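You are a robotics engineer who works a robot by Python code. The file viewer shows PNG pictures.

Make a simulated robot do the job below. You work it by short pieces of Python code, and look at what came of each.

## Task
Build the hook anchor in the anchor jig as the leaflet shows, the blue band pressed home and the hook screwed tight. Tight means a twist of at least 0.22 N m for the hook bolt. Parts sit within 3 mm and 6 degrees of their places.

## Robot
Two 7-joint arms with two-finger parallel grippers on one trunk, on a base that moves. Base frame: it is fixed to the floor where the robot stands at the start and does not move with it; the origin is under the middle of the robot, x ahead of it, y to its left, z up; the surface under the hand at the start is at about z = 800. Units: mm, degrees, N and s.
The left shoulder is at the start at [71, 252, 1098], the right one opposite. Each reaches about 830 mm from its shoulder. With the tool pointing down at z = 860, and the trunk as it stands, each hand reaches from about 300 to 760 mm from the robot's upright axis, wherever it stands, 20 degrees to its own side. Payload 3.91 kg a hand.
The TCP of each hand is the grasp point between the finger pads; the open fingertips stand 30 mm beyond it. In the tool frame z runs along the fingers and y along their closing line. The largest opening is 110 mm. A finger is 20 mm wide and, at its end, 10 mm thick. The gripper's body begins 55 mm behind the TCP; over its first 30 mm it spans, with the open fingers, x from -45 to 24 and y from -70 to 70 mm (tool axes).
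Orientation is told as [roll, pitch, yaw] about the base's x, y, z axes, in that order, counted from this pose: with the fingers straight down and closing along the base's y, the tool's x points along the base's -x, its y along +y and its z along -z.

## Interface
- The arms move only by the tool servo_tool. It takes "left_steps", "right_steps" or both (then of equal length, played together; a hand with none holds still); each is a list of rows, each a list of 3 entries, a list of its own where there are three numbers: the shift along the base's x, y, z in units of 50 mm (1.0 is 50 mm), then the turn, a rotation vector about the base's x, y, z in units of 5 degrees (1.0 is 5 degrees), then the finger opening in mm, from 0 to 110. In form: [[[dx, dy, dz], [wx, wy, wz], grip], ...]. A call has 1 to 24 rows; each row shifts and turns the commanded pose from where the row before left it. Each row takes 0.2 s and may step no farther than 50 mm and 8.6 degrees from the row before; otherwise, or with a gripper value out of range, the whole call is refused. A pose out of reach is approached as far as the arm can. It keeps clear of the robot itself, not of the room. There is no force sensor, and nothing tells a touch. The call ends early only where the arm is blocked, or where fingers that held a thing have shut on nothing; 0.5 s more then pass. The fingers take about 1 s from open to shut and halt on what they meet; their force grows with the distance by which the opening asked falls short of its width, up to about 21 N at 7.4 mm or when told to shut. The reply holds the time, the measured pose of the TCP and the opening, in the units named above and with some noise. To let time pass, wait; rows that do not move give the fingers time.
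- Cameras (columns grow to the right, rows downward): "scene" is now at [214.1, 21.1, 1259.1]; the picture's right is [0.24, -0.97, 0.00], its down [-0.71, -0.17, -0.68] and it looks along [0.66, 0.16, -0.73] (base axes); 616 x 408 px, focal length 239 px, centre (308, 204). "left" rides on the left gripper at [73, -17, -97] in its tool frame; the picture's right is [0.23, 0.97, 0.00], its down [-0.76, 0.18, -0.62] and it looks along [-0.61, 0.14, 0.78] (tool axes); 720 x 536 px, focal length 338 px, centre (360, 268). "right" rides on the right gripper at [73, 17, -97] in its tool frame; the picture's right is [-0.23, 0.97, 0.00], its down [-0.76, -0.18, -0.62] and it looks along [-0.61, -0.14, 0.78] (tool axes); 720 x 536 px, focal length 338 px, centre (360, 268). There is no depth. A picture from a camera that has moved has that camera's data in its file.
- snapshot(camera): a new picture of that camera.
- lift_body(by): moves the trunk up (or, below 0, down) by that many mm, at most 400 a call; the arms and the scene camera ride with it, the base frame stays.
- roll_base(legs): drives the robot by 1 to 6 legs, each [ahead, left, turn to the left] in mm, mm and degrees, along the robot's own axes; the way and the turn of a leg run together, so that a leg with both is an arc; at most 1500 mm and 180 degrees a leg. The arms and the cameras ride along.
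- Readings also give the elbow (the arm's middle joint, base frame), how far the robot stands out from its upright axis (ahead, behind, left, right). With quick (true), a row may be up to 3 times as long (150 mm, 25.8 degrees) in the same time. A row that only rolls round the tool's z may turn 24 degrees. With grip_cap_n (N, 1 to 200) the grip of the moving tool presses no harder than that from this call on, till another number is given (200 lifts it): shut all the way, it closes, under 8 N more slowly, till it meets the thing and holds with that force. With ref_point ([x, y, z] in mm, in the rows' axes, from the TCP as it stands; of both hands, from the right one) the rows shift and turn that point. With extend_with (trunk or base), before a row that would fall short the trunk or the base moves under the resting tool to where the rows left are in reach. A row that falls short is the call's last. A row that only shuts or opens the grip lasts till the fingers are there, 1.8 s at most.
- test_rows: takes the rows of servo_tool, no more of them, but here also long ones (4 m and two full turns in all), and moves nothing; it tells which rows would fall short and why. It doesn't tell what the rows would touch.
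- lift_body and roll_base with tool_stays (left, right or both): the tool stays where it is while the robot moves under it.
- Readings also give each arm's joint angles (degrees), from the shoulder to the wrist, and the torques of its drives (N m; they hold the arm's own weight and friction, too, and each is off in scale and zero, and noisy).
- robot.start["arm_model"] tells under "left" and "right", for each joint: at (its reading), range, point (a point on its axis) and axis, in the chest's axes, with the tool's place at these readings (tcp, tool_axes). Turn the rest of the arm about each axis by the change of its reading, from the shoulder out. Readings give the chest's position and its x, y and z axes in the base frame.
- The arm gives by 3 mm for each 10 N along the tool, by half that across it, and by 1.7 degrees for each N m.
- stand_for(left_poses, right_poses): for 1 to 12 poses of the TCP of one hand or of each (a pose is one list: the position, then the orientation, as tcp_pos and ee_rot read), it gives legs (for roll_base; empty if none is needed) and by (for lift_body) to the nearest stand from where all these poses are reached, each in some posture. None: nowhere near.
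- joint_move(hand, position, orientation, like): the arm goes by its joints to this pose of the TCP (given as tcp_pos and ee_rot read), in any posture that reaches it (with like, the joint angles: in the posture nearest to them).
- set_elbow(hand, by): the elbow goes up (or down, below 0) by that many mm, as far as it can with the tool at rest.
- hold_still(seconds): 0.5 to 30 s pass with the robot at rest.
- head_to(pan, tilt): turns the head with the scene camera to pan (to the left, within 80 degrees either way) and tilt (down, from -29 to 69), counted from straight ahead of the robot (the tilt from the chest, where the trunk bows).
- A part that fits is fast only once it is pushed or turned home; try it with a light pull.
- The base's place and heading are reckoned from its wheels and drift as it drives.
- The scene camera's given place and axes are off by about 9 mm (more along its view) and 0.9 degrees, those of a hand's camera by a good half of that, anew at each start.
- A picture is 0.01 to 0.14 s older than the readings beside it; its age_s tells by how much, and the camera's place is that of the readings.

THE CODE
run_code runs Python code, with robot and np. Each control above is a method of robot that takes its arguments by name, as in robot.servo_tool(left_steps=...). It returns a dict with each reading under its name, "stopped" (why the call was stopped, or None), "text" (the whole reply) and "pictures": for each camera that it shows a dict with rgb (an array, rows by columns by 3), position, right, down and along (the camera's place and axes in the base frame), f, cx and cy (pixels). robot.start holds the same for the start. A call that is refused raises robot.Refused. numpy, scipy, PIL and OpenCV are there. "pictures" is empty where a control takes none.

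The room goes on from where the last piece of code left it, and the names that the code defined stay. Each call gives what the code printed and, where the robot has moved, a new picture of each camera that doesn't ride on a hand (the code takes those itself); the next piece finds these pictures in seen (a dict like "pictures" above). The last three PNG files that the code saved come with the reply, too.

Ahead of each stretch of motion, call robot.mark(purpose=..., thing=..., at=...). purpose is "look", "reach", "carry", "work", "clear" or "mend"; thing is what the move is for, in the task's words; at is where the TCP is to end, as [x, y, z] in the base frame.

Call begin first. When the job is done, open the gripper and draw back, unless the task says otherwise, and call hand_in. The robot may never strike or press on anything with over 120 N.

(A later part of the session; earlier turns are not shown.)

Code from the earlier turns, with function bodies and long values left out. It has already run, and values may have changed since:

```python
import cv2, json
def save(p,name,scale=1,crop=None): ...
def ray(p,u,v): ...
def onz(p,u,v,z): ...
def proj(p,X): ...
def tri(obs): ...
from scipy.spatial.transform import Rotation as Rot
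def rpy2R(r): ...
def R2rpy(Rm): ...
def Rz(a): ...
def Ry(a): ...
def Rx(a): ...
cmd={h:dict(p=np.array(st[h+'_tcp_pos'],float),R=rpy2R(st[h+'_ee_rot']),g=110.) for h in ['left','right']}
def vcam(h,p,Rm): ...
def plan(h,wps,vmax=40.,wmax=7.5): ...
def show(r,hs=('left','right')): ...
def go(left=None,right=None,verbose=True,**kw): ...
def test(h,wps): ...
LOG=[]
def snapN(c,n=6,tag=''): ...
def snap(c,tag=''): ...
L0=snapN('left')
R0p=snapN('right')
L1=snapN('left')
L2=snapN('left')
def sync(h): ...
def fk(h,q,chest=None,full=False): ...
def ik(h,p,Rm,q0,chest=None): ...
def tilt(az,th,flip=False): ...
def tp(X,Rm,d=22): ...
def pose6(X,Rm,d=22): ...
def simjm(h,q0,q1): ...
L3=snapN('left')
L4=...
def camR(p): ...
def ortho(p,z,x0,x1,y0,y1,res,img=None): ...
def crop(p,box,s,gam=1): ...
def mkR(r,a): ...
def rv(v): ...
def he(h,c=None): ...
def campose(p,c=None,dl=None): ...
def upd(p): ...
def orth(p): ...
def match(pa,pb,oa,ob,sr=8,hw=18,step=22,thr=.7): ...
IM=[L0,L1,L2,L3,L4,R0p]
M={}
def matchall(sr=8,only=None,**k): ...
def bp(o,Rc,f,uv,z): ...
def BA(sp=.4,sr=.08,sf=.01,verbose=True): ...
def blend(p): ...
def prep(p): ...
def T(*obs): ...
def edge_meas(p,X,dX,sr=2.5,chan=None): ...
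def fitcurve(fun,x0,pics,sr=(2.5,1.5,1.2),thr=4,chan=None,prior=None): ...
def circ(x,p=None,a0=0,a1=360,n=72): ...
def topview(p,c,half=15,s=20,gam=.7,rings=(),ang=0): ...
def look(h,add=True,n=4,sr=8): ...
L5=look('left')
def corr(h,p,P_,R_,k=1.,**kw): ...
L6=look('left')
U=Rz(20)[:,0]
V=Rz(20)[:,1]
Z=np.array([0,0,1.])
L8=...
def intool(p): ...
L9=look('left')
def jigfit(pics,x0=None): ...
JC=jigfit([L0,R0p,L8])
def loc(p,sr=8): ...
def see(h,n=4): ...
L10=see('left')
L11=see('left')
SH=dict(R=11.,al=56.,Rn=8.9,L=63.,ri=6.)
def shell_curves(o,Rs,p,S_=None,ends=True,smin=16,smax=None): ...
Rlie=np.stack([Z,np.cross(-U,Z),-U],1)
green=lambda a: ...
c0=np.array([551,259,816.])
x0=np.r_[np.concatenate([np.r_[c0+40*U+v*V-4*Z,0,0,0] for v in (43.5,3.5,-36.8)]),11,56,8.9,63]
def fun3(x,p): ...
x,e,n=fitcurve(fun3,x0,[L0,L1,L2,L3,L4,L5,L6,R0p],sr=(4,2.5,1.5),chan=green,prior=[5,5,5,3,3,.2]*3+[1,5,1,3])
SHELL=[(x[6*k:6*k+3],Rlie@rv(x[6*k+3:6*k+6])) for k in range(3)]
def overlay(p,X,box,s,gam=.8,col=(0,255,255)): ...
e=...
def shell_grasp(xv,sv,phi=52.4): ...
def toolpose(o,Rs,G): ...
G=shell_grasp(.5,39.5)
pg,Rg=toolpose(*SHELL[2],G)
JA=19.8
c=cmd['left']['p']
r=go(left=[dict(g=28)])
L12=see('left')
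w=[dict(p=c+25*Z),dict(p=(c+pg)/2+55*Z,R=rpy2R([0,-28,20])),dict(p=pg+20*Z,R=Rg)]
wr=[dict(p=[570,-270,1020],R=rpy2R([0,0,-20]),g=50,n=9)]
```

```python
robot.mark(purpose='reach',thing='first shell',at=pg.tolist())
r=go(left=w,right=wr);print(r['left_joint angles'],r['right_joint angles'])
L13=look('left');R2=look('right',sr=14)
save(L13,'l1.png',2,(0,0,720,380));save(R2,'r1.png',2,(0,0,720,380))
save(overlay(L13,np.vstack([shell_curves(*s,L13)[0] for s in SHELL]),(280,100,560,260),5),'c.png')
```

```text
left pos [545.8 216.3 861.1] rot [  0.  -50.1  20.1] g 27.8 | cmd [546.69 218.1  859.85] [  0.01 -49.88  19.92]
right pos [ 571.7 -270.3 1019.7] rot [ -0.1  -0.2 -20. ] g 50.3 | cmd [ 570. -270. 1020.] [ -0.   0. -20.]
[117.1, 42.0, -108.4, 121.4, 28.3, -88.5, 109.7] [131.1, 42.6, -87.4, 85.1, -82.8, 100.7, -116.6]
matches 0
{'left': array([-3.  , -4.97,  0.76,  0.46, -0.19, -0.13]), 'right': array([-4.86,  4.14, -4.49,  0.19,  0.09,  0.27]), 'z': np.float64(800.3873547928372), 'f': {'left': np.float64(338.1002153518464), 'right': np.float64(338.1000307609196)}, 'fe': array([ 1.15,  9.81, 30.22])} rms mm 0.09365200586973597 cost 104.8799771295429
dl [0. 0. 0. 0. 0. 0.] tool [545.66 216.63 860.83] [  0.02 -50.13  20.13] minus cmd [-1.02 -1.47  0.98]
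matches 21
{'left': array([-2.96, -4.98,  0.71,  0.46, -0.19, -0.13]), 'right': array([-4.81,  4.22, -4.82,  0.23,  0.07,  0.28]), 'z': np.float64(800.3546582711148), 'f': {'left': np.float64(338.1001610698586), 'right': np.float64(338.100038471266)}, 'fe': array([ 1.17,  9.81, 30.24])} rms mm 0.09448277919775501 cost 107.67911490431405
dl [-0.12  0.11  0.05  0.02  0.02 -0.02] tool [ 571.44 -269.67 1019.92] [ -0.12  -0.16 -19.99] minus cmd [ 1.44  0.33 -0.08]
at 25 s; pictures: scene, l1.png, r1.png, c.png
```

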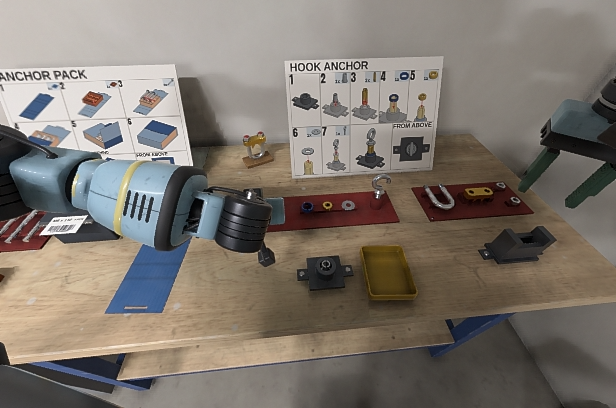

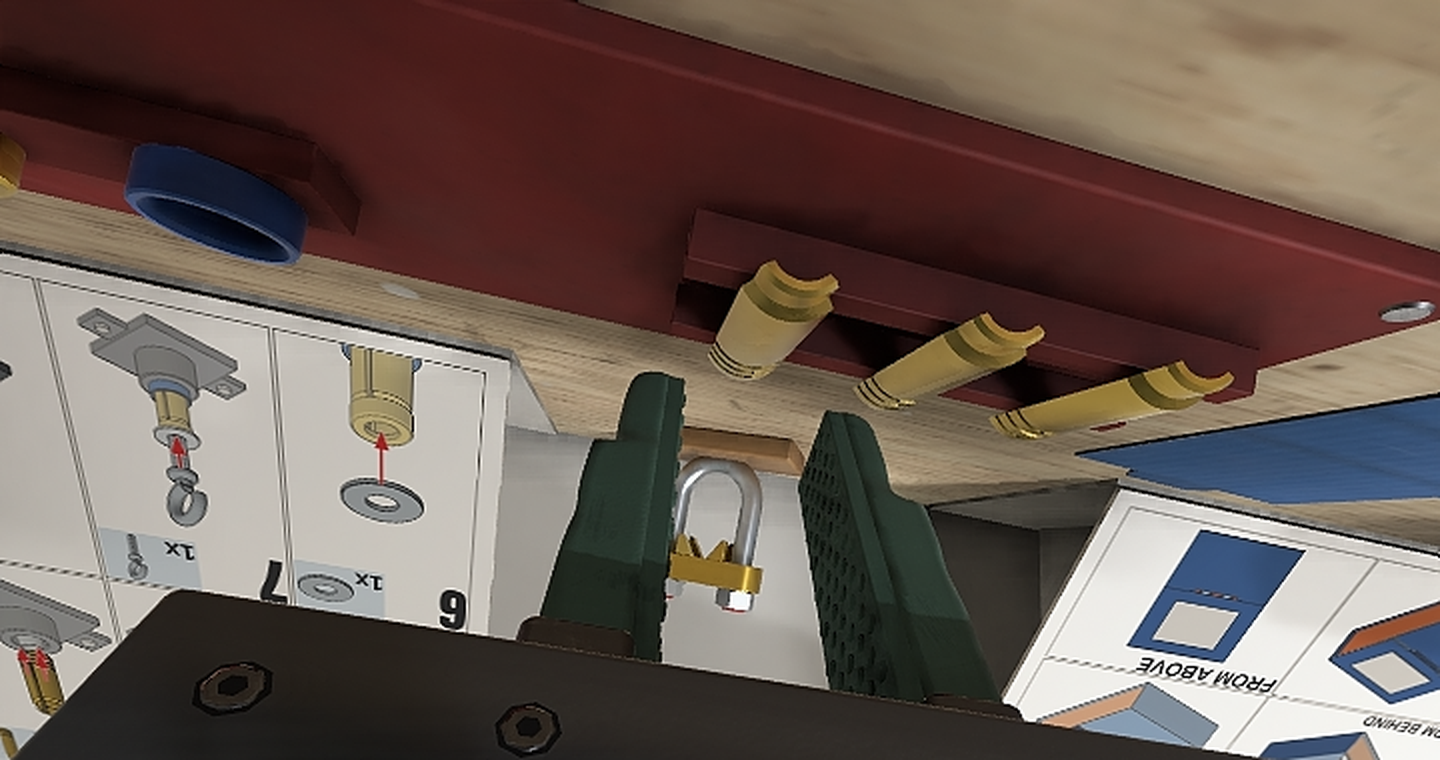

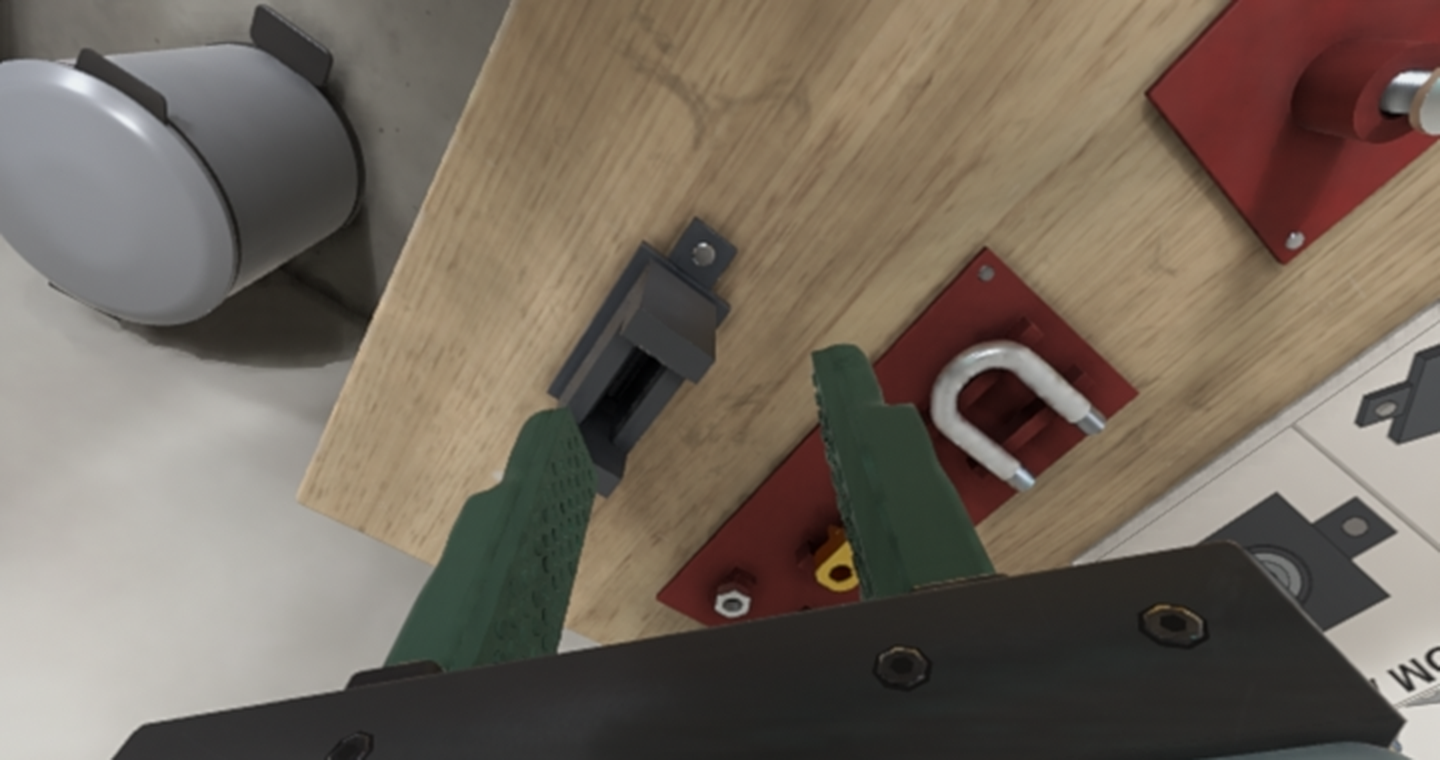

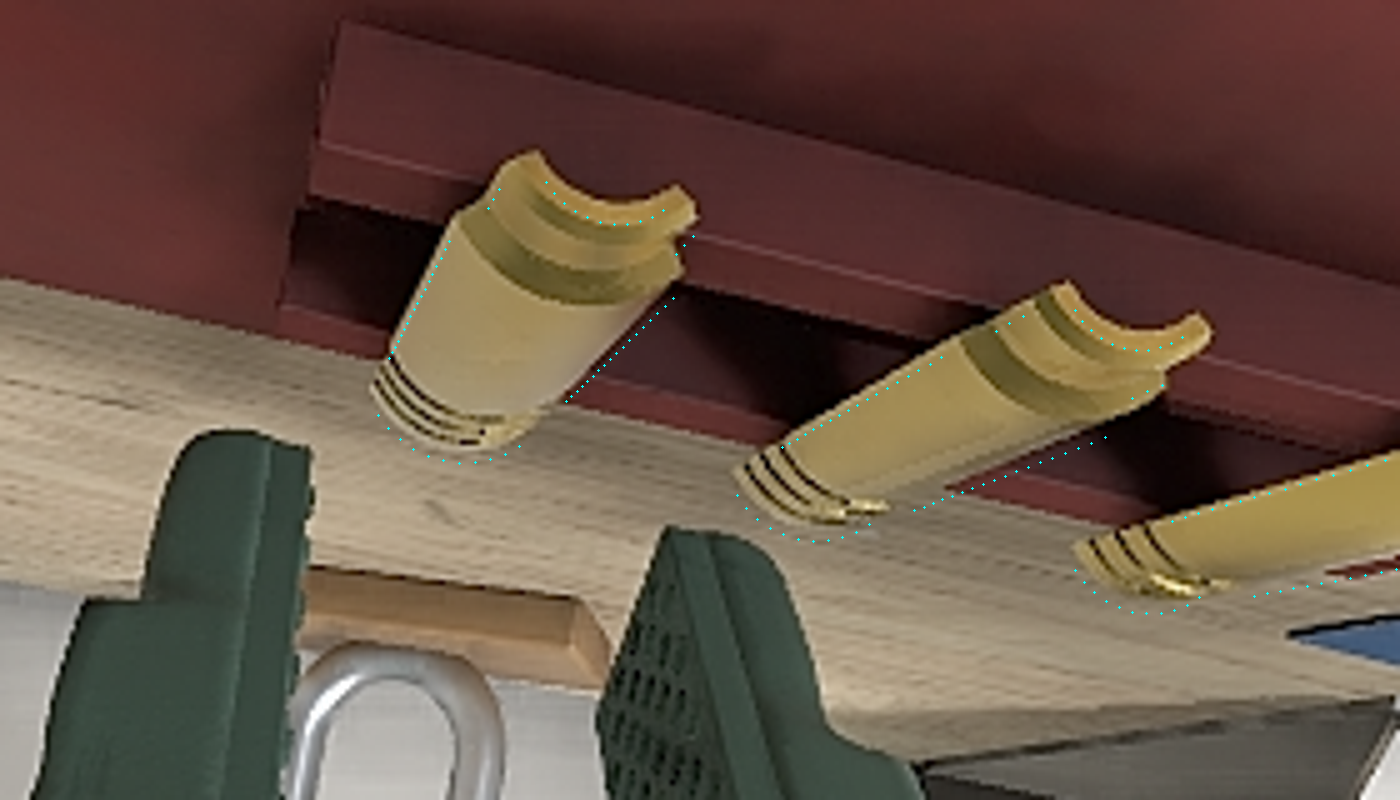

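```python
IM.pop([id(q) for q in IM].index(id(L13)));k=len(IM)-1
M={((i,j) if j<=k else (i,k)):v for (i,j),v in M.items()}
SH.update(ri=5.4,ss=52.)
def arcs(o,Rs,lst,S_=None,fr=.8,n=13):
    S_=S_ or SH;a=np.radians(np.linspace(-fr,fr,n)*S_['al']);X=[];D=[]
    for rr,s in lst: X.append(np.c_[rr*np.cos(a),rr*np.sin(a),0*a+s]);D.append(np.c_[-np.sin(a),np.cos(a),0*a])
    return o+np.vstack(X)@Rs.T,np.vstack(D)@Rs.T
def cat(l): return np.vstack([o[0] for o in l]),np.vstack([o[1] for o in l])
def endcurves(o,Rs,p,S_=None):
    S_=S_ or SH
    return cat([shell_curves(o,Rs,p,S_,ends=False),arcs(o,Rs,[(S_['ri'],S_['L']),(S_['R'],S_['ss']),(S_['R'],0)],S_)])
def fun4(x,p):
    S_=dict(R=x[18],al=x[19],Rn=x[20],L=x[21],ri=x[22],ss=x[23]);out=[]
    for k in range(3):
        if (p is L3 and k==0) or ((p is L5 or p is L6) and k>0): continue
        o,Rs=x[6*k:6*k+3],Rlie@rv(x[6*k+3:6*k+6])
        if p is L13:
            Q=rv(x[27:30]);out.append(endcurves(c0+Q@(o-c0)+x[24:27],Q@Rs,p,S_))
        else: out.append(shell_curves(o,Rs,p,S_))
    return cat(out)
x1=np.r_[x,5.4,52,0,0,-1.1,0,0,0]
yel=lambda a:1.3*a[...,1]-a[...,2]-.2*a[...,0]
x2,e,n=fitcurve(fun4,x1,[L0,L1,L2,L3,L4,L5,L6,R0p,L13],sr=(2.5,1.5,1.2),chan=yel,thr=3,prior=[5,5,5,3,3,.2]*3+[1,5,1,3,1,3,2,2,2,.3,.3,.3])
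print(x2[:18].reshape(3,6),x2[18:24],x2[24:],e,n)
save(overlay(L13,np.vstack([fun4(x2,L13)[0],c0+rv(x2[27:30])@(np.array([556.69,200.81,815.])-c0)+x2[24:27]]),(330,100,630,230),5),'c.png')
```

```text
[[572.33 312.36 810.33  -0.01   2.43   0.79]
 [585.99 274.87 810.25  -0.11   2.47  -0.02]
 [599.64 237.26 810.24  -0.14   2.44  -0.07]] [10.89 55.49  8.75 61.75  6.37 52.66] [-0.84 -0.65 -0.86  0.03 -0.11  0.16] 0.17 1447
at 25 s; pictures: c.png
```

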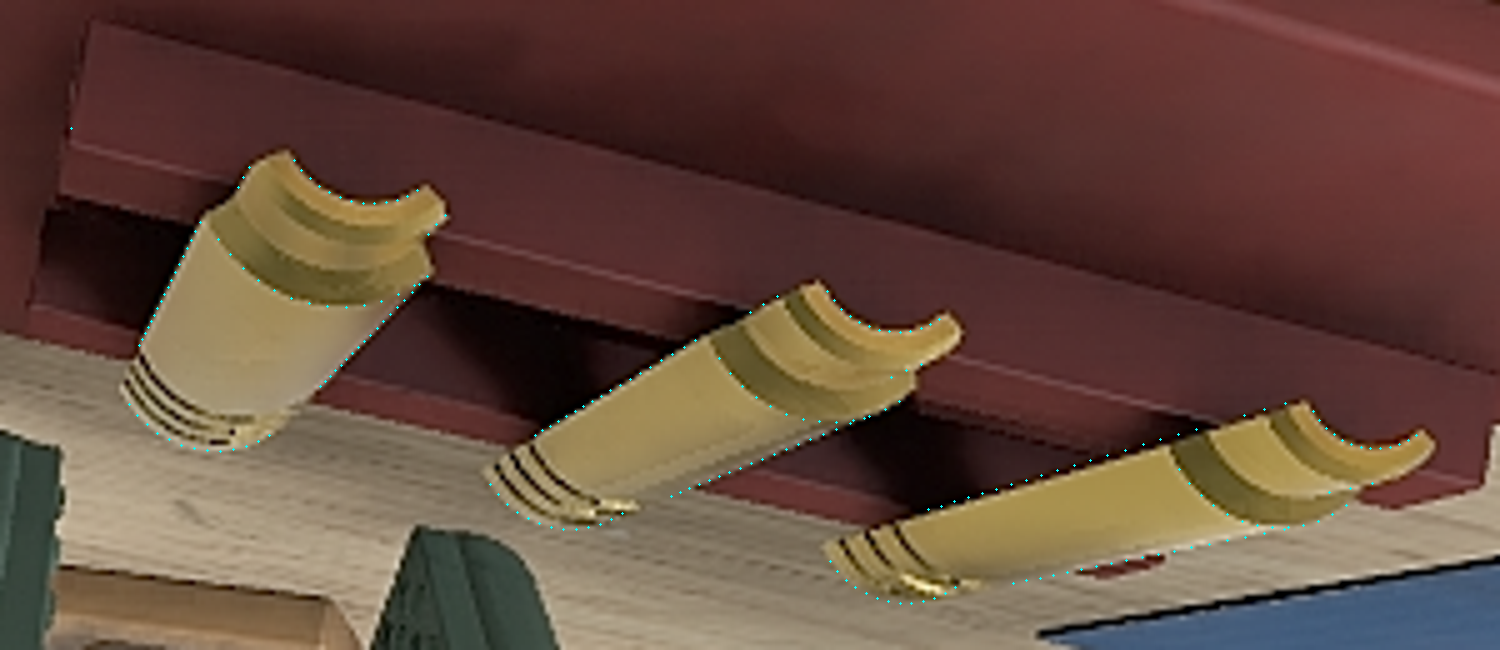

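```python
SH.update(R=x2[18],al=x2[19],Rn=x2[20],L=x2[21],ri=x2[22],ss=x2[23]);SHELL=[(x2[6*k:6*k+3],Rlie@rv(x2[6*k+3:6*k+6]*[1,1,0])) for k in range(3)]
G=shell_grasp(1.,39.2)
Q=rv(x2[27:30]);oC,RC=c0+Q@(SHELL[2][0]-c0)+x2[24:27],Q@SHELL[2][1]
pg,Rg=toolpose(oC,RC,G)
r=go(left=[corr('left',L13,pg,Rg,k=.8,n=3)])
L14=look('left',add=False)
def fitshell(p,o,Rs,prior=(3,3,3,.3,.3,.3),sr=(4,2.5,1.5,1.2),fn=None):
    m=np.array([7,0,40.]);fn=fn or endcurves
    def ps(x): R2_=Rs@rv(x[3:]);return o+Rs@(m+x[:3])-R2_@m,R2_
    x,e,n=fitcurve(lambda x,p:fn(*ps(x),p),np.zeros(6),[p],sr=sr,chan=yel,thr=3,prior=prior)
    print('fit',x,e,n);return ps(x)
def vtip(p,o,Rs): return Rs.T@(p['tp']+p['tR']@np.array([9.8,0,30.2])-o)
o14,R14=fitshell(L14,oC,RC);print('V tip in shell',vtip(L14,o14,R14))
save(overlay(L14,endcurves(o14,R14,L14)[0],(300,150,460,260),8),'c.png')
```

```text
left pos [546.8 218.  840.2] rot [  0.  -50.2  20.1] g 27.8 | cmd [547.08 218.75 838.17] [ -0.03 -49.87  19.87]
fit [ 1.12  0.18 -0.11  0.02  0.06  0.01] 0.18 75
V tip in shell [ 0.91  0.07 38.33]
at 26 s; pictures: scene, c.png
```

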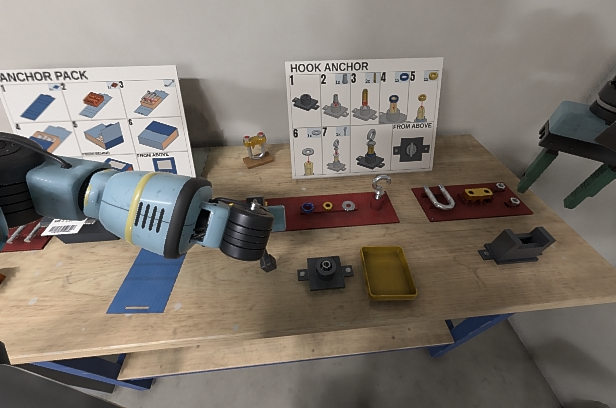

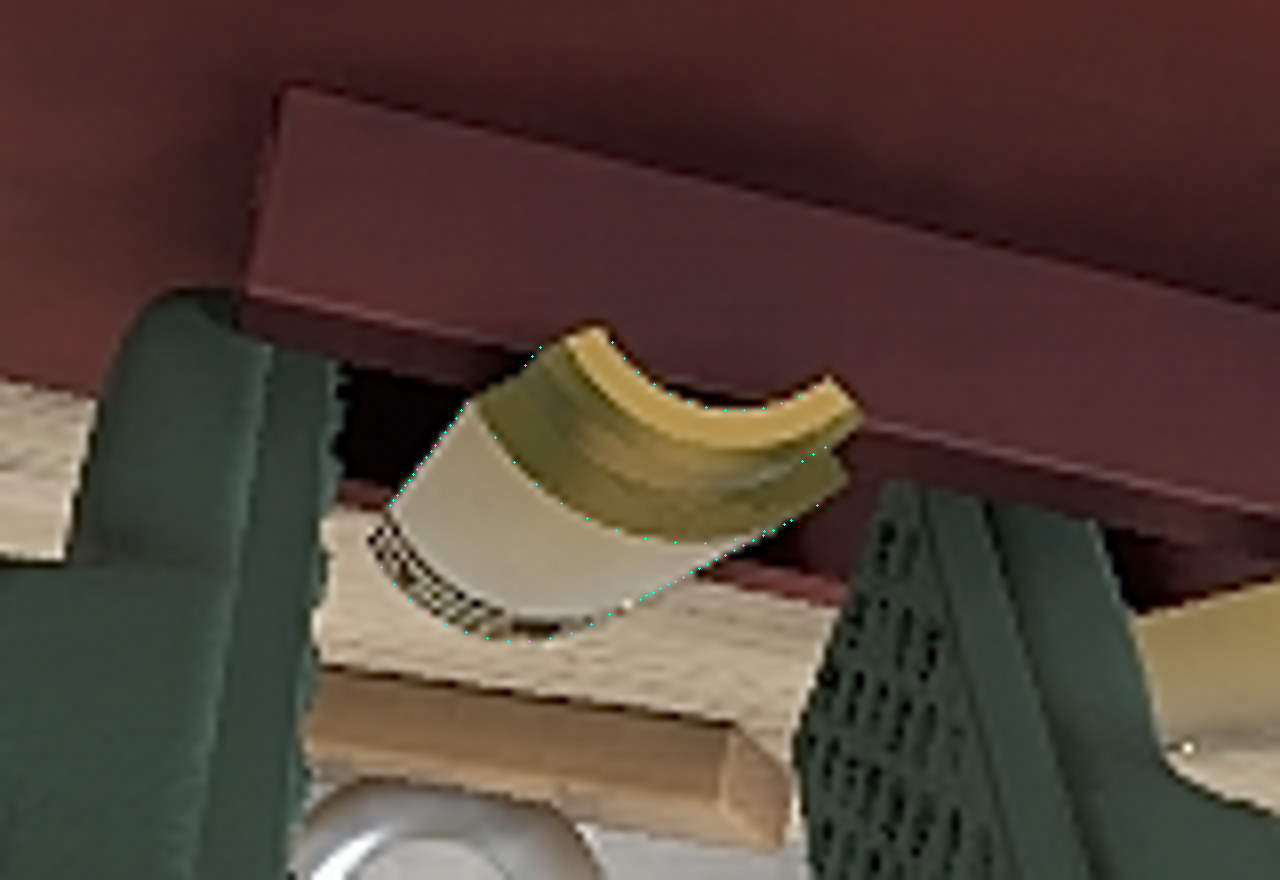

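```python
def held(p,o,Rs): return p['tR'].T@(o-p['tp']),p['tR'].T@Rs
def world(p,H): return p['tp']+p['tR']@H[0],p['tR']@H[1]
H=held(L14,o14,R14)
r=go(left=[dict(g=0)],grip_cap_n=200)
L15=look('left',add=False);fitshell(L15,*world(L15,H),prior=(2,1,.3,1,3,3))
robot.mark(purpose='carry',thing='first shell',at=[476,29,872])
r=go(left=[dict(p=cmd['left']['p']+30*Z,n=2)])
L16=look('left',add=False);o_,R_=fitshell(L16,*world(L16,H),prior=(2,1,.3,1,3,3));H1=held(L16,o_,R_)
save(np.hstack([overlay(L15,endcurves(*world(L15,H),L15)[0],(320,160,440,260),6),overlay(L16,endcurves(o_,R_,L16)[0],(320,160,440,260),6)]),'c.png')
```

```text
left pos [546.8 218.2 840.1] rot [  0.  -50.3  20. ] g 16.4 | cmd [547.08 218.75 838.17] [ -0.03 -49.87  19.87]
fit [ 0.04  0.18  0.01  0.44  0.25 -0.22] 0.22 60
left pos [546.9 219.1 868.8] rot [ -0.1 -50.3  20. ] g 16.4 | cmd [547.08 218.75 868.17] [ -0.03 -49.87  19.87]
fit [-0.11  0.66  0.    0.95  0.85  2.35] 0.21 65
at 27 s; pictures: scene, c.png
```

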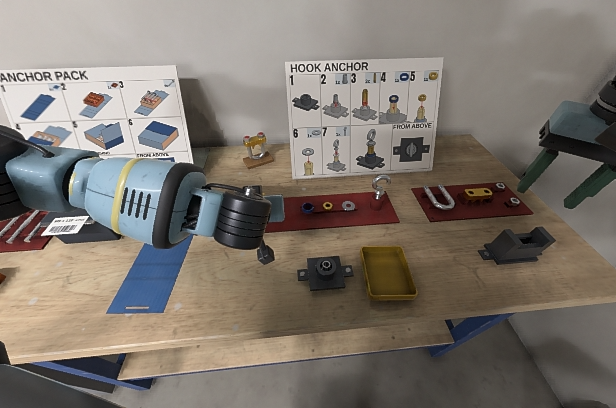

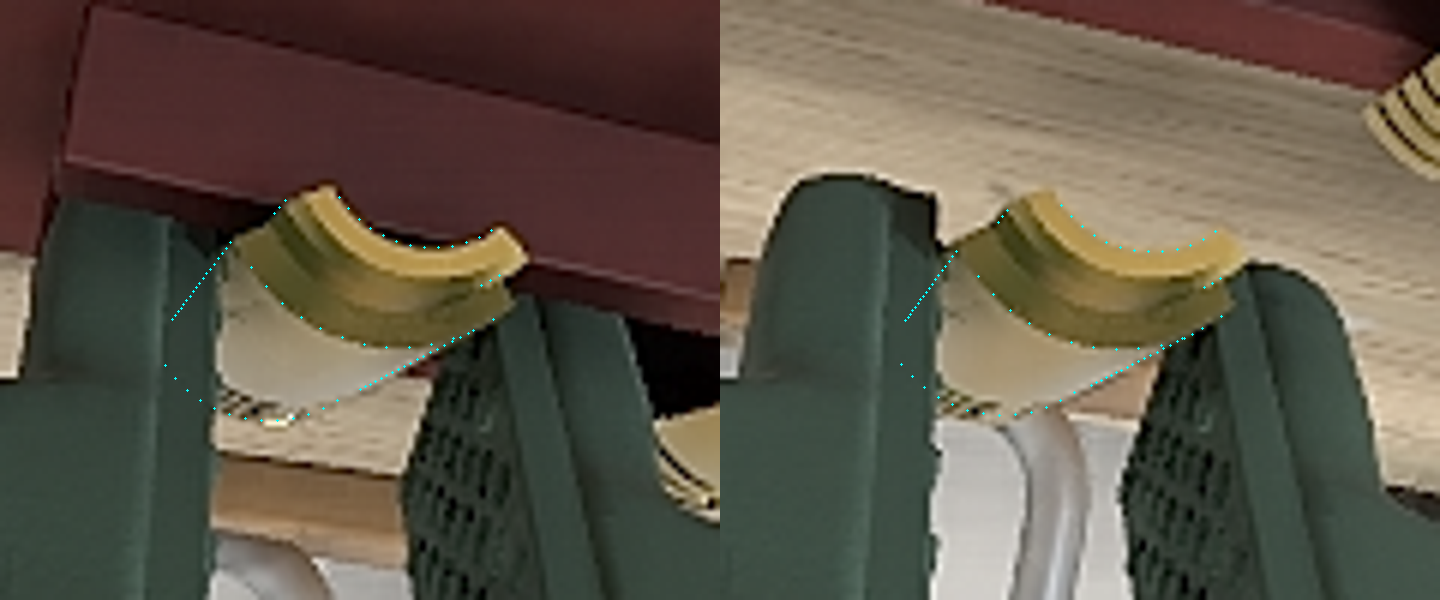

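```python
def heldcurves(o,Rs,p):
    X,D=endcurves(o,Rs,p);return X[HM],D[HM]
HM=proj(L16,endcurves(*world(L16,H),L16)[0])[:,0]>359.5
def tool_for(H,o,Rs): Rt=Rs@H[1].T;return np.array(o)-Rt@H[0],Rt
o_,R_=fitshell(L16,*world(L16,H),prior=(2,1,.3,1,3,3),fn=heldcurves);H1=held(L16,o_,R_)
AZ=JA-60
pp,Rp=tool_for(H1,np.r_[JC[:2],846],Rz(AZ))
def mid(Ra,Rb,t=.5): return rv(t*Rot.from_matrix(Rb@Ra.T).as_rotvec(degrees=True))@Ra
w=[dict(p=(cmd['left']['p']*.35+pp*.65)+28*Z,R=mid(cmd['left']['R'],Rp,.7)),dict(p=pp,R=Rp)]
test('left',w+[dict(p=pp-32*Z)])
rr=robot.test_rows(left_steps=plan('left',w)[0])
if 'every row' in rr['text']:
    r=go(left=w);print(r['left_joint angles'])
    L17=look('left')
    o_,R_=fitshell(L17,*world(L17,H),prior=(2,1,.3,1,3,3),fn=heldcurves)
    print('foot',Rz(AZ).T@(o_-JC),'tilt',Rot.from_matrix(Rz(AZ).T@R_).as_rotvec(degrees=True))
    save(L17,'l1.png',2,(0,0,720,380))
    save(overlay(L17,np.vstack([heldcurves(o_,R_,L17)[0],circ(np.r_[JC,20])[0],circ(np.r_[JC,11.35])[0],circ(np.r_[JC[:2],839.6,7.26])[0]]),(300,160,440,270),9,.7),'c.png')
```

```text
fit [ 0.36 -0.11 -0.   -0.6  -0.36  0.89] 0.1 52
every row is in reach
left pos [476.6  27.7 903.2] rot [  0.9  37.3 -40.5] g 16.5 | cmd [475.69  29.12 902.27] [  0.75  37.73 -40.65]
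[128.1, -3.8, -112.9, 63.1, 121.5, -108.5, 22.0]
matches 468
{'left': array([-2.96, -5.02,  1.44,  0.46, -0.17, -0.14]), 'right': array([-4.94,  4.02, -4.15,  0.24,  0.09,  0.27]), 'z': np.float64(799.6177117712291), 'f': {'left': np.float64(338.100120315171), 'right': np.float64(338.1000204519727)}, 'fe': array([ 1.18,  9.81, 31.  ])} rms mm 0.11045702807167766 cost 160.65149860725046
dl [-0.03  0.39 -0.17  0.04  0.   -0.02] tool [476.72  28.88 903.27] [  1.02  37.35 -40.41] minus cmd [ 1.03 -0.24  1.01]
fit [-0.19  0.03 -0.01  0.1  -0.13  1.02] 0.09 56
foot [ 0.6   1.26 15.43] tilt [ 0.9  -0.15  0.2 ]
at 31 s; pictures: scene, l1.png, c.png
```

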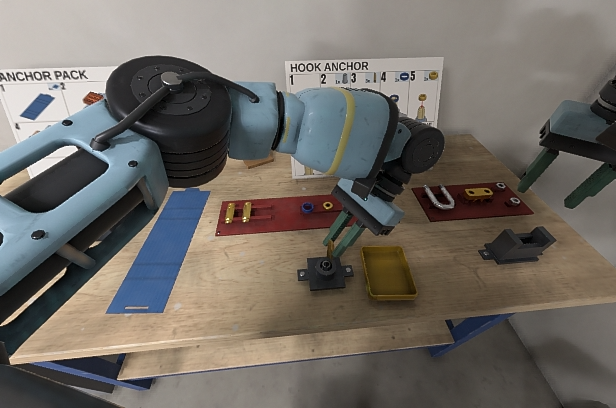

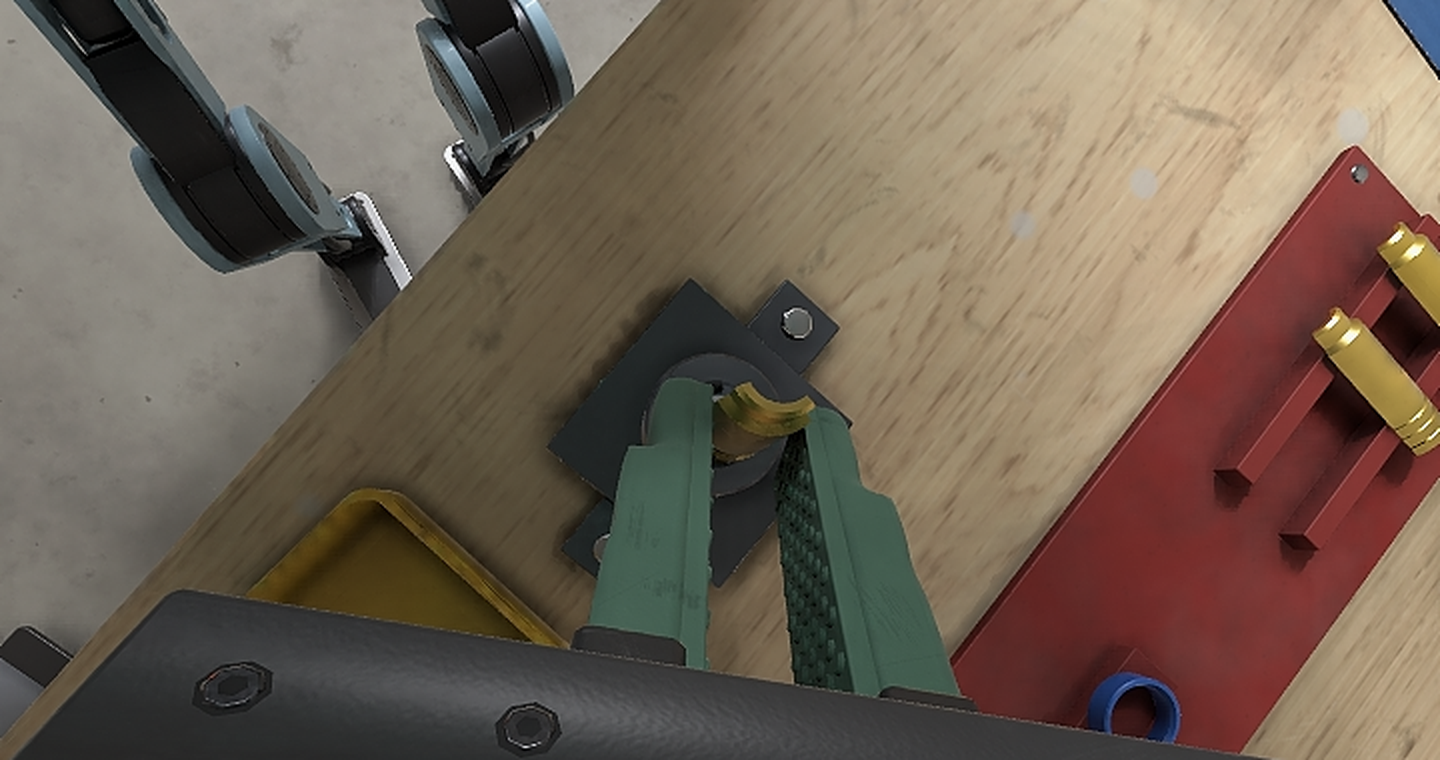

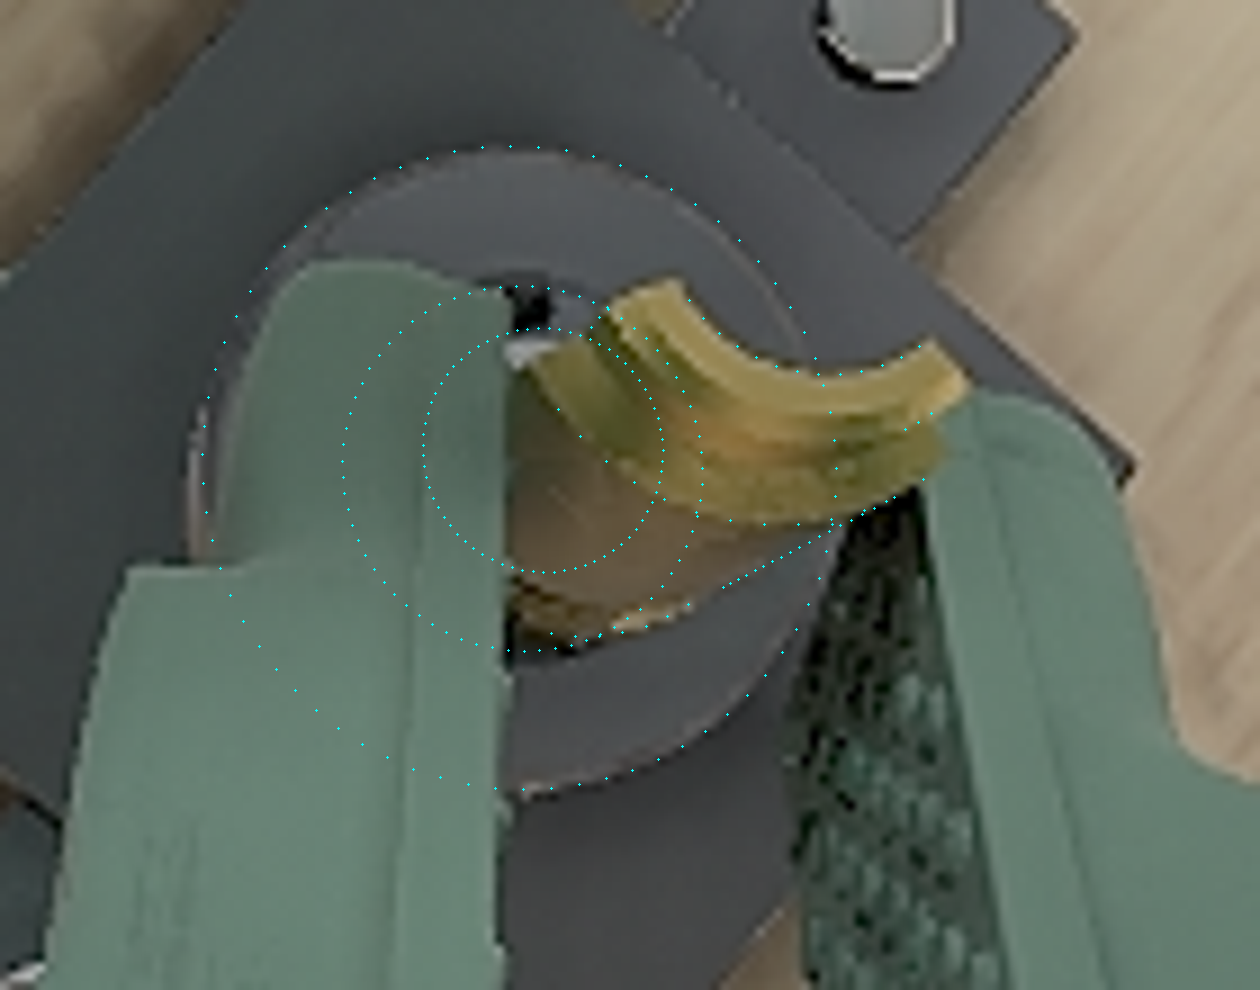

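```python
def refit():
    global JC,SHELL
    for p in LOG:
        if 'T0' in p: upd(p)
    JC=jigfit([L0,R0p,L8]);print('JC',JC)
JC[2]-=.75;refit()
print('screws',T((L0,30+974/8,392/8),(R0p,390+1016/10,25+367/10),(L8,961/2,203/2),(L3,95/2,208/2),(L17,798/2,322/2)))
print('jig outer all',fitcurve(circ,np.r_[JC,20],[L0,L8,L9,L10,L11,L17],thr=2,sr=(1.5,1)))
print('jig outer L17',fitcurve(circ,np.r_[JC,20],[L17],thr=2,sr=(1.5,1),prior=[5,5,.01,.01]))
for q in (L10,L11,L12): loc(q)
Hold=H
H=(H[0]+[0,-.04,.73],H[1])
def report(p,H,AZ,pr=(2,1,.3,.2,3,3)):
    o_,R_=fitshell(p,*world(p,H),prior=pr,fn=heldcurves,sr=(2.5,1.5,1.2))
    print('foot',Rz(AZ).T@(o_-JC),'tilt',Rot.from_matrix(Rz(AZ).T@R_).as_rotvec(degrees=True))
    save(overlay(p,np.vstack([heldcurves(o_,R_,p)[0],circ(np.r_[JC,20])[0],circ(np.r_[JC,11.35])[0]]),(300,160,440,270),9,.7),'c.png')
    return o_,R_
o_,R_=report(L17,H,AZ);H1=held(L17,o_,R_)
```

```text
JC [455.42  46.46 830.69]
screws (array([439.29,  90.7 , 807.66]), np.float64(0.5))
jig outer all (array([455.37,  46.48, 830.77,  19.98]), 0.14, 328)
jig outer L17 (array([455.41,  46.5 , 830.69,  20.  ]), 0.14, 56)
loc n 805 dl [-0.15  0.85  0.48 -0.    0.01 -0.  ] tool [454.42  45.91 879.82] [ 0.06  0.03 20.65] minus cmd [-21.27  16.79 -22.44]
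loc n 636 dl [ 0.04  0.66  1.22  0.01 -0.1   0.08] tool [454.55  46.01 862.86] [ 0.07  0.02 20.64] minus cmd [-21.14  16.89 -39.41]
loc n 585 dl [-0.03  0.72  0.79  0.01 -0.08  0.07] tool [454.58  46.07 862.23] [ 0.07  0.04 20.64] minus cmd [-21.11  16.95 -40.03]
fit [ 0.18  0.11 -0.01  0.   -0.22  0.72] 0.09 55
foot [ 0.49  1.42 15.58] tilt [ 0.81 -0.23 -0.09]
at 31 s; pictures: c.png
```

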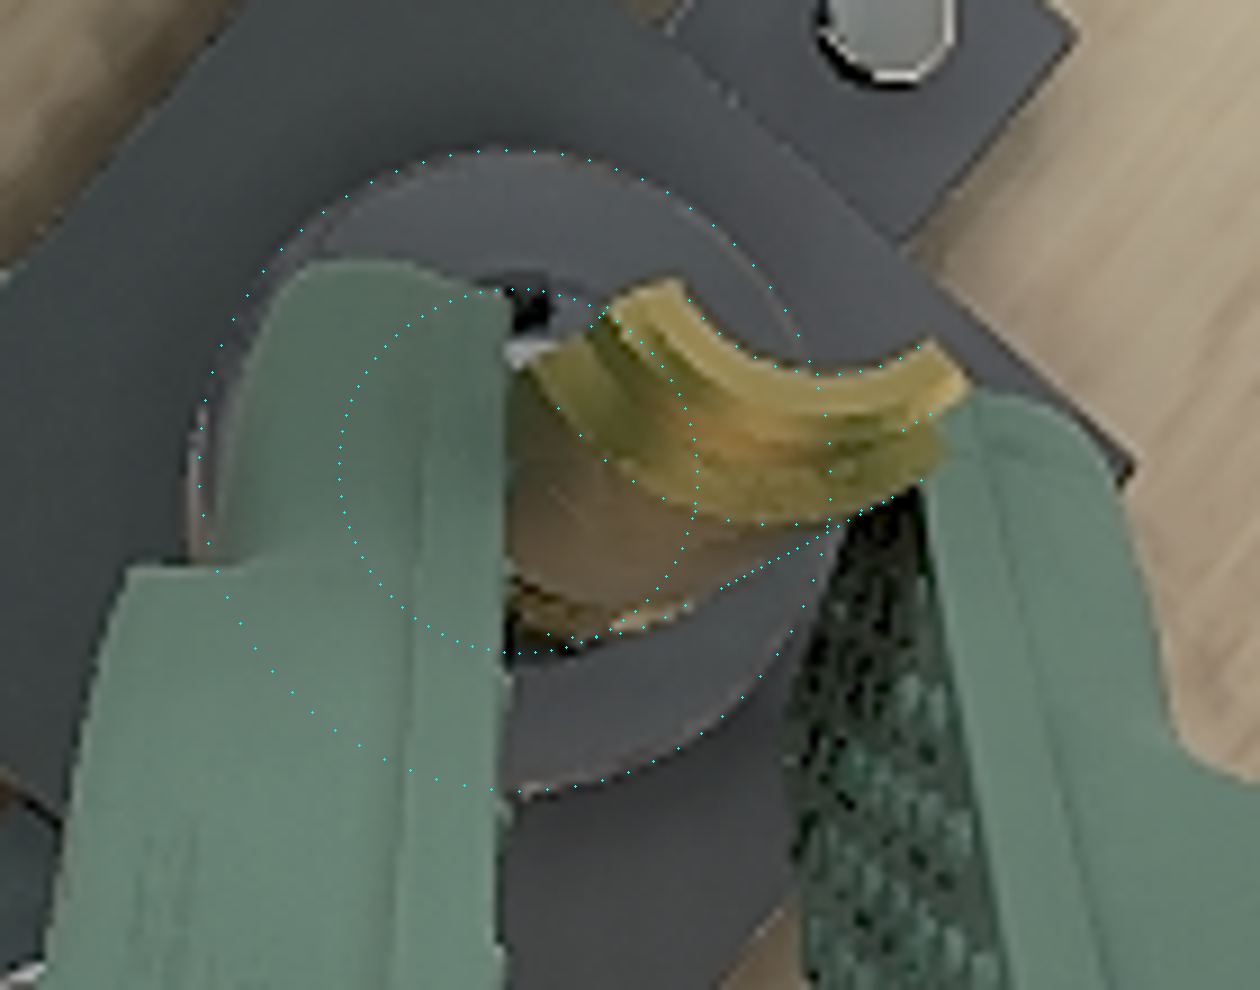

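```python
def shellto(p,H_,AZ,dz,dx=0,dy=0,ty=0,**kw):
    return corr('left',p,*tool_for(H_,JC+Rz(AZ)@[dx,dy,dz],Rz(AZ)@Ry(ty)),**kw)
r=go(left=[shellto(L17,H1,AZ,11),shellto(L17,H1,AZ,2,n=2)])
L18=see('left');o_,R_=report(L18,H,AZ);print(r['left_joint torques'])
```

```text
left pos [476.3  29.  888.6] rot [  0.2  37.8 -40.9] g 16.5 | cmd [475.12  28.85 888.59] [ -0.27  37.95 -41.18]
loc n 740 dl [-0.27 -1.66 -0.22  0.02  0.04 -0.04] tool [476.16  27.65 888.86] [  0.15  37.89 -40.97] minus cmd [ 1.04 -1.2   0.28]
fit [ 0.17  0.17 -0.01 -0.   -0.2   1.38] 0.08 57
foot [ 0.3  -0.57  1.43] tilt [0.13 0.33 0.54]
[19.87, 1.56, 6.19, -2.36, 0.41, -0.53, 0.15]
at 32 s; pictures: scene, c.png
```

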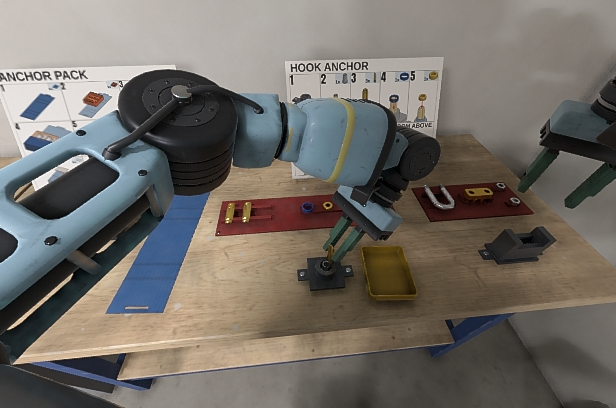

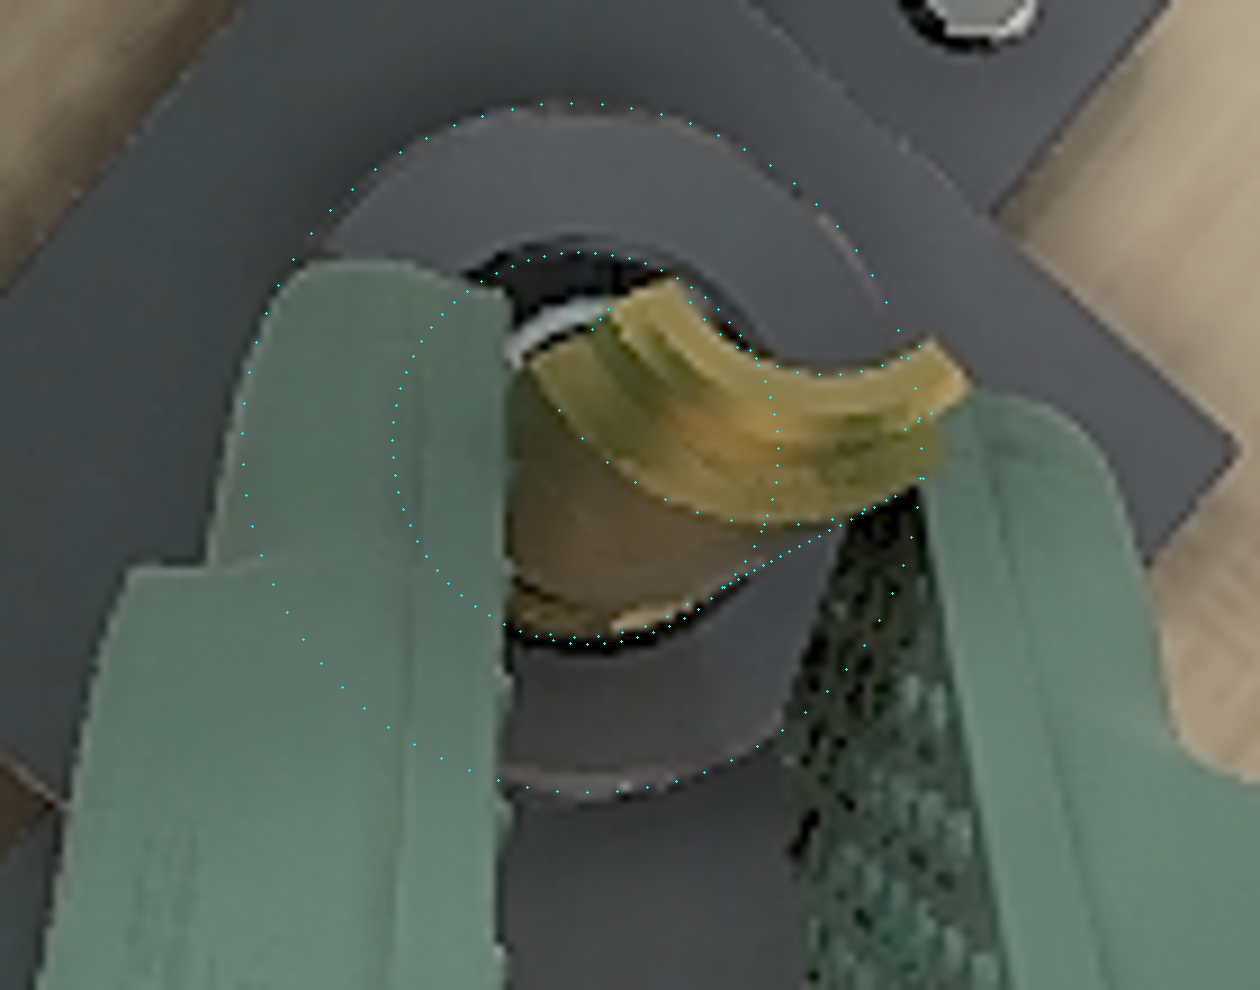

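```python
c=cmd['left']['p']+Rz(AZ)@[-.2,.45,0]
r=go(left=[dict(p=c-1*Z),dict(p=c-7*Z,n=3),dict(p=c-16.5*Z,n=3)])
L19=see('left');o_,R_=report(L19,H,AZ);print(r['left_joint torques'])
```

```text
left pos [475.8  28.  872.3] rot [  0.2  37.7 -41. ] g 16.5 | cmd [475.26  29.32 872.09] [ -0.27  37.95 -41.18]
loc n 644 dl [ 0.29 -0.43 -0.3   0.02  0.14  0.01] tool [476.35  28.1  872.37] [  0.13  37.91 -40.97] minus cmd [ 1.09 -1.22  0.28]
fit [ 0.09  0.06  0.01 -0.01  0.02  0.49] 0.16 56
foot [ -0.09  -0.13 -15.02] tilt [ 0.1   0.57 -0.34]
[19.54, 0.68, 6.04, -2.45, 0.38, -0.58, 0.1]
at 33 s; pictures: scene, c.png
```

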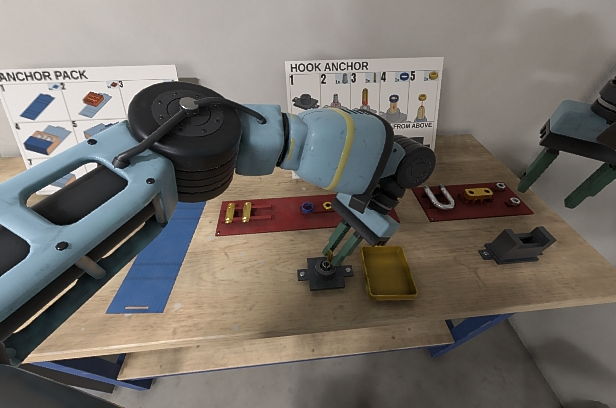

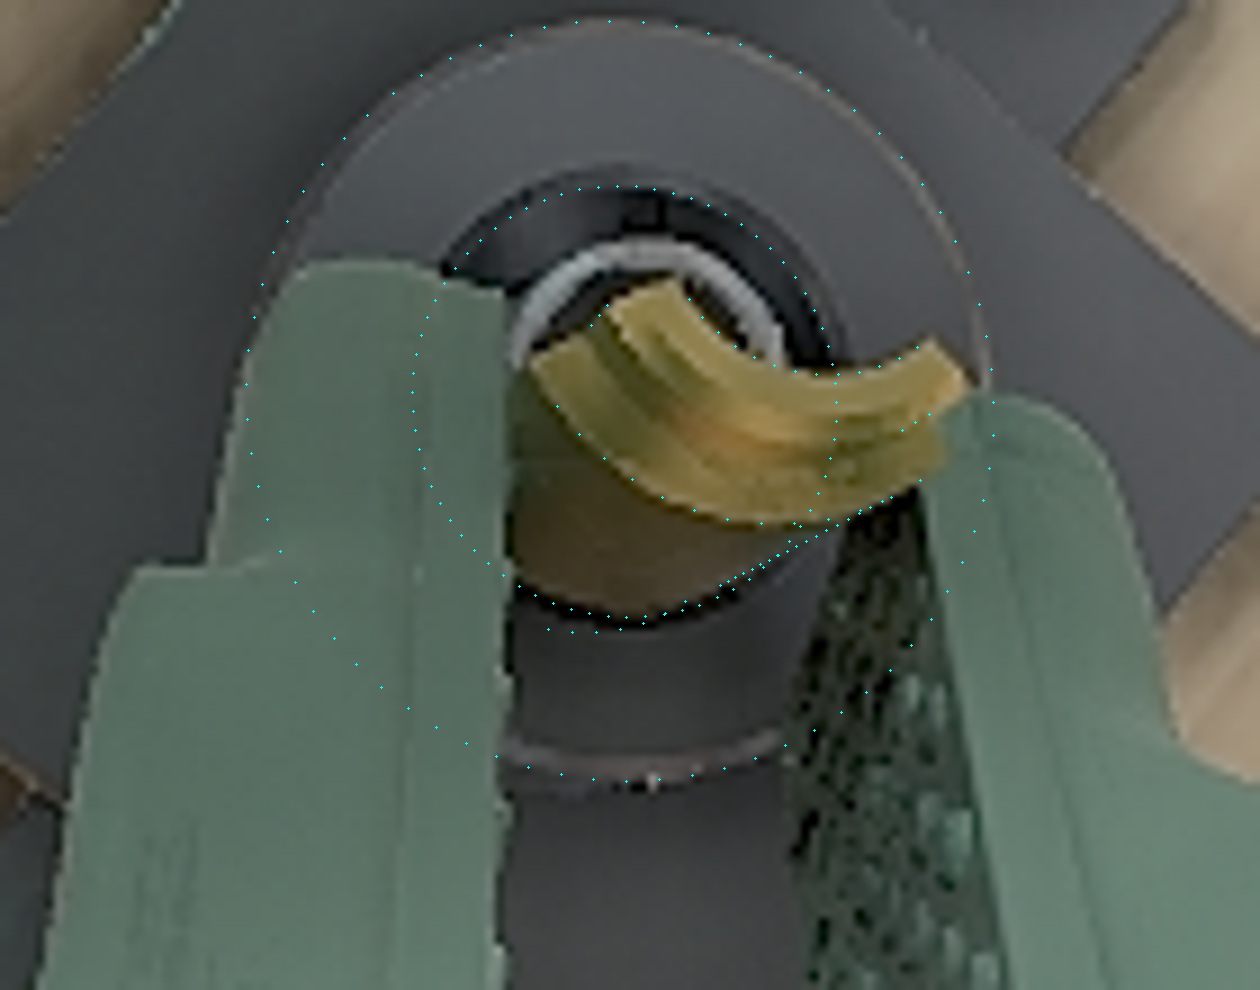

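```python
r=go(left=[dict(p=cmd['left']['p']-1.5*Z),dict(g=27)])
L20=see('left')
def standcurves(o,Rs,p):
    return cat([shell_curves(o,Rs,p,ends=False,smin=22),arcs(o,Rs,[(SH['ri'],SH['L']),(SH['R'],SH['ss'])])])
def standfit(p,AZ,dz=-17,sr=(4,2.5,1.5,1.2)):
    o_,R_=fitshell(p,JC+dz*Z,Rz(AZ),prior=(2,2,10,1,3,3),fn=standcurves,sr=sr)
    print('foot',Rz(AZ).T@(o_-JC),'top',Rz(AZ).T@(o_+R_[:,2]*SH['L']-JC),'tilt',Rot.from_matrix(Rz(AZ).T@R_).as_rotvec(degrees=True))
    return o_,R_
o_,R_=standfit(L20,AZ)
save(overlay(L20,np.vstack([standcurves(o_,R_,L20)[0],circ(np.r_[JC,20])[0]]),(300,160,440,270),9,.7),'c.png')
```

```text
left pos [476.3  29.  871.5] rot [  0.2  37.7 -41. ] g 27.4 | cmd [475.26  29.32 870.59] [ -0.27  37.95 -41.18]
loc n 636 dl [-0.22 -1.47 -0.62  0.07  0.02  0.05] tool [476.29  28.07 871.21] [  0.21  37.84 -40.91] minus cmd [ 1.03 -1.25  0.62]
fit [ 0.26 -0.44 -1.36 -0.01  0.14 -0.63] 0.09 66
foot [  0.16  -0.37 -18.34] top [ 0.31 -0.35 43.4 ] tilt [-0.01  0.14 -0.63]
at 34 s; pictures: scene, c.png
```

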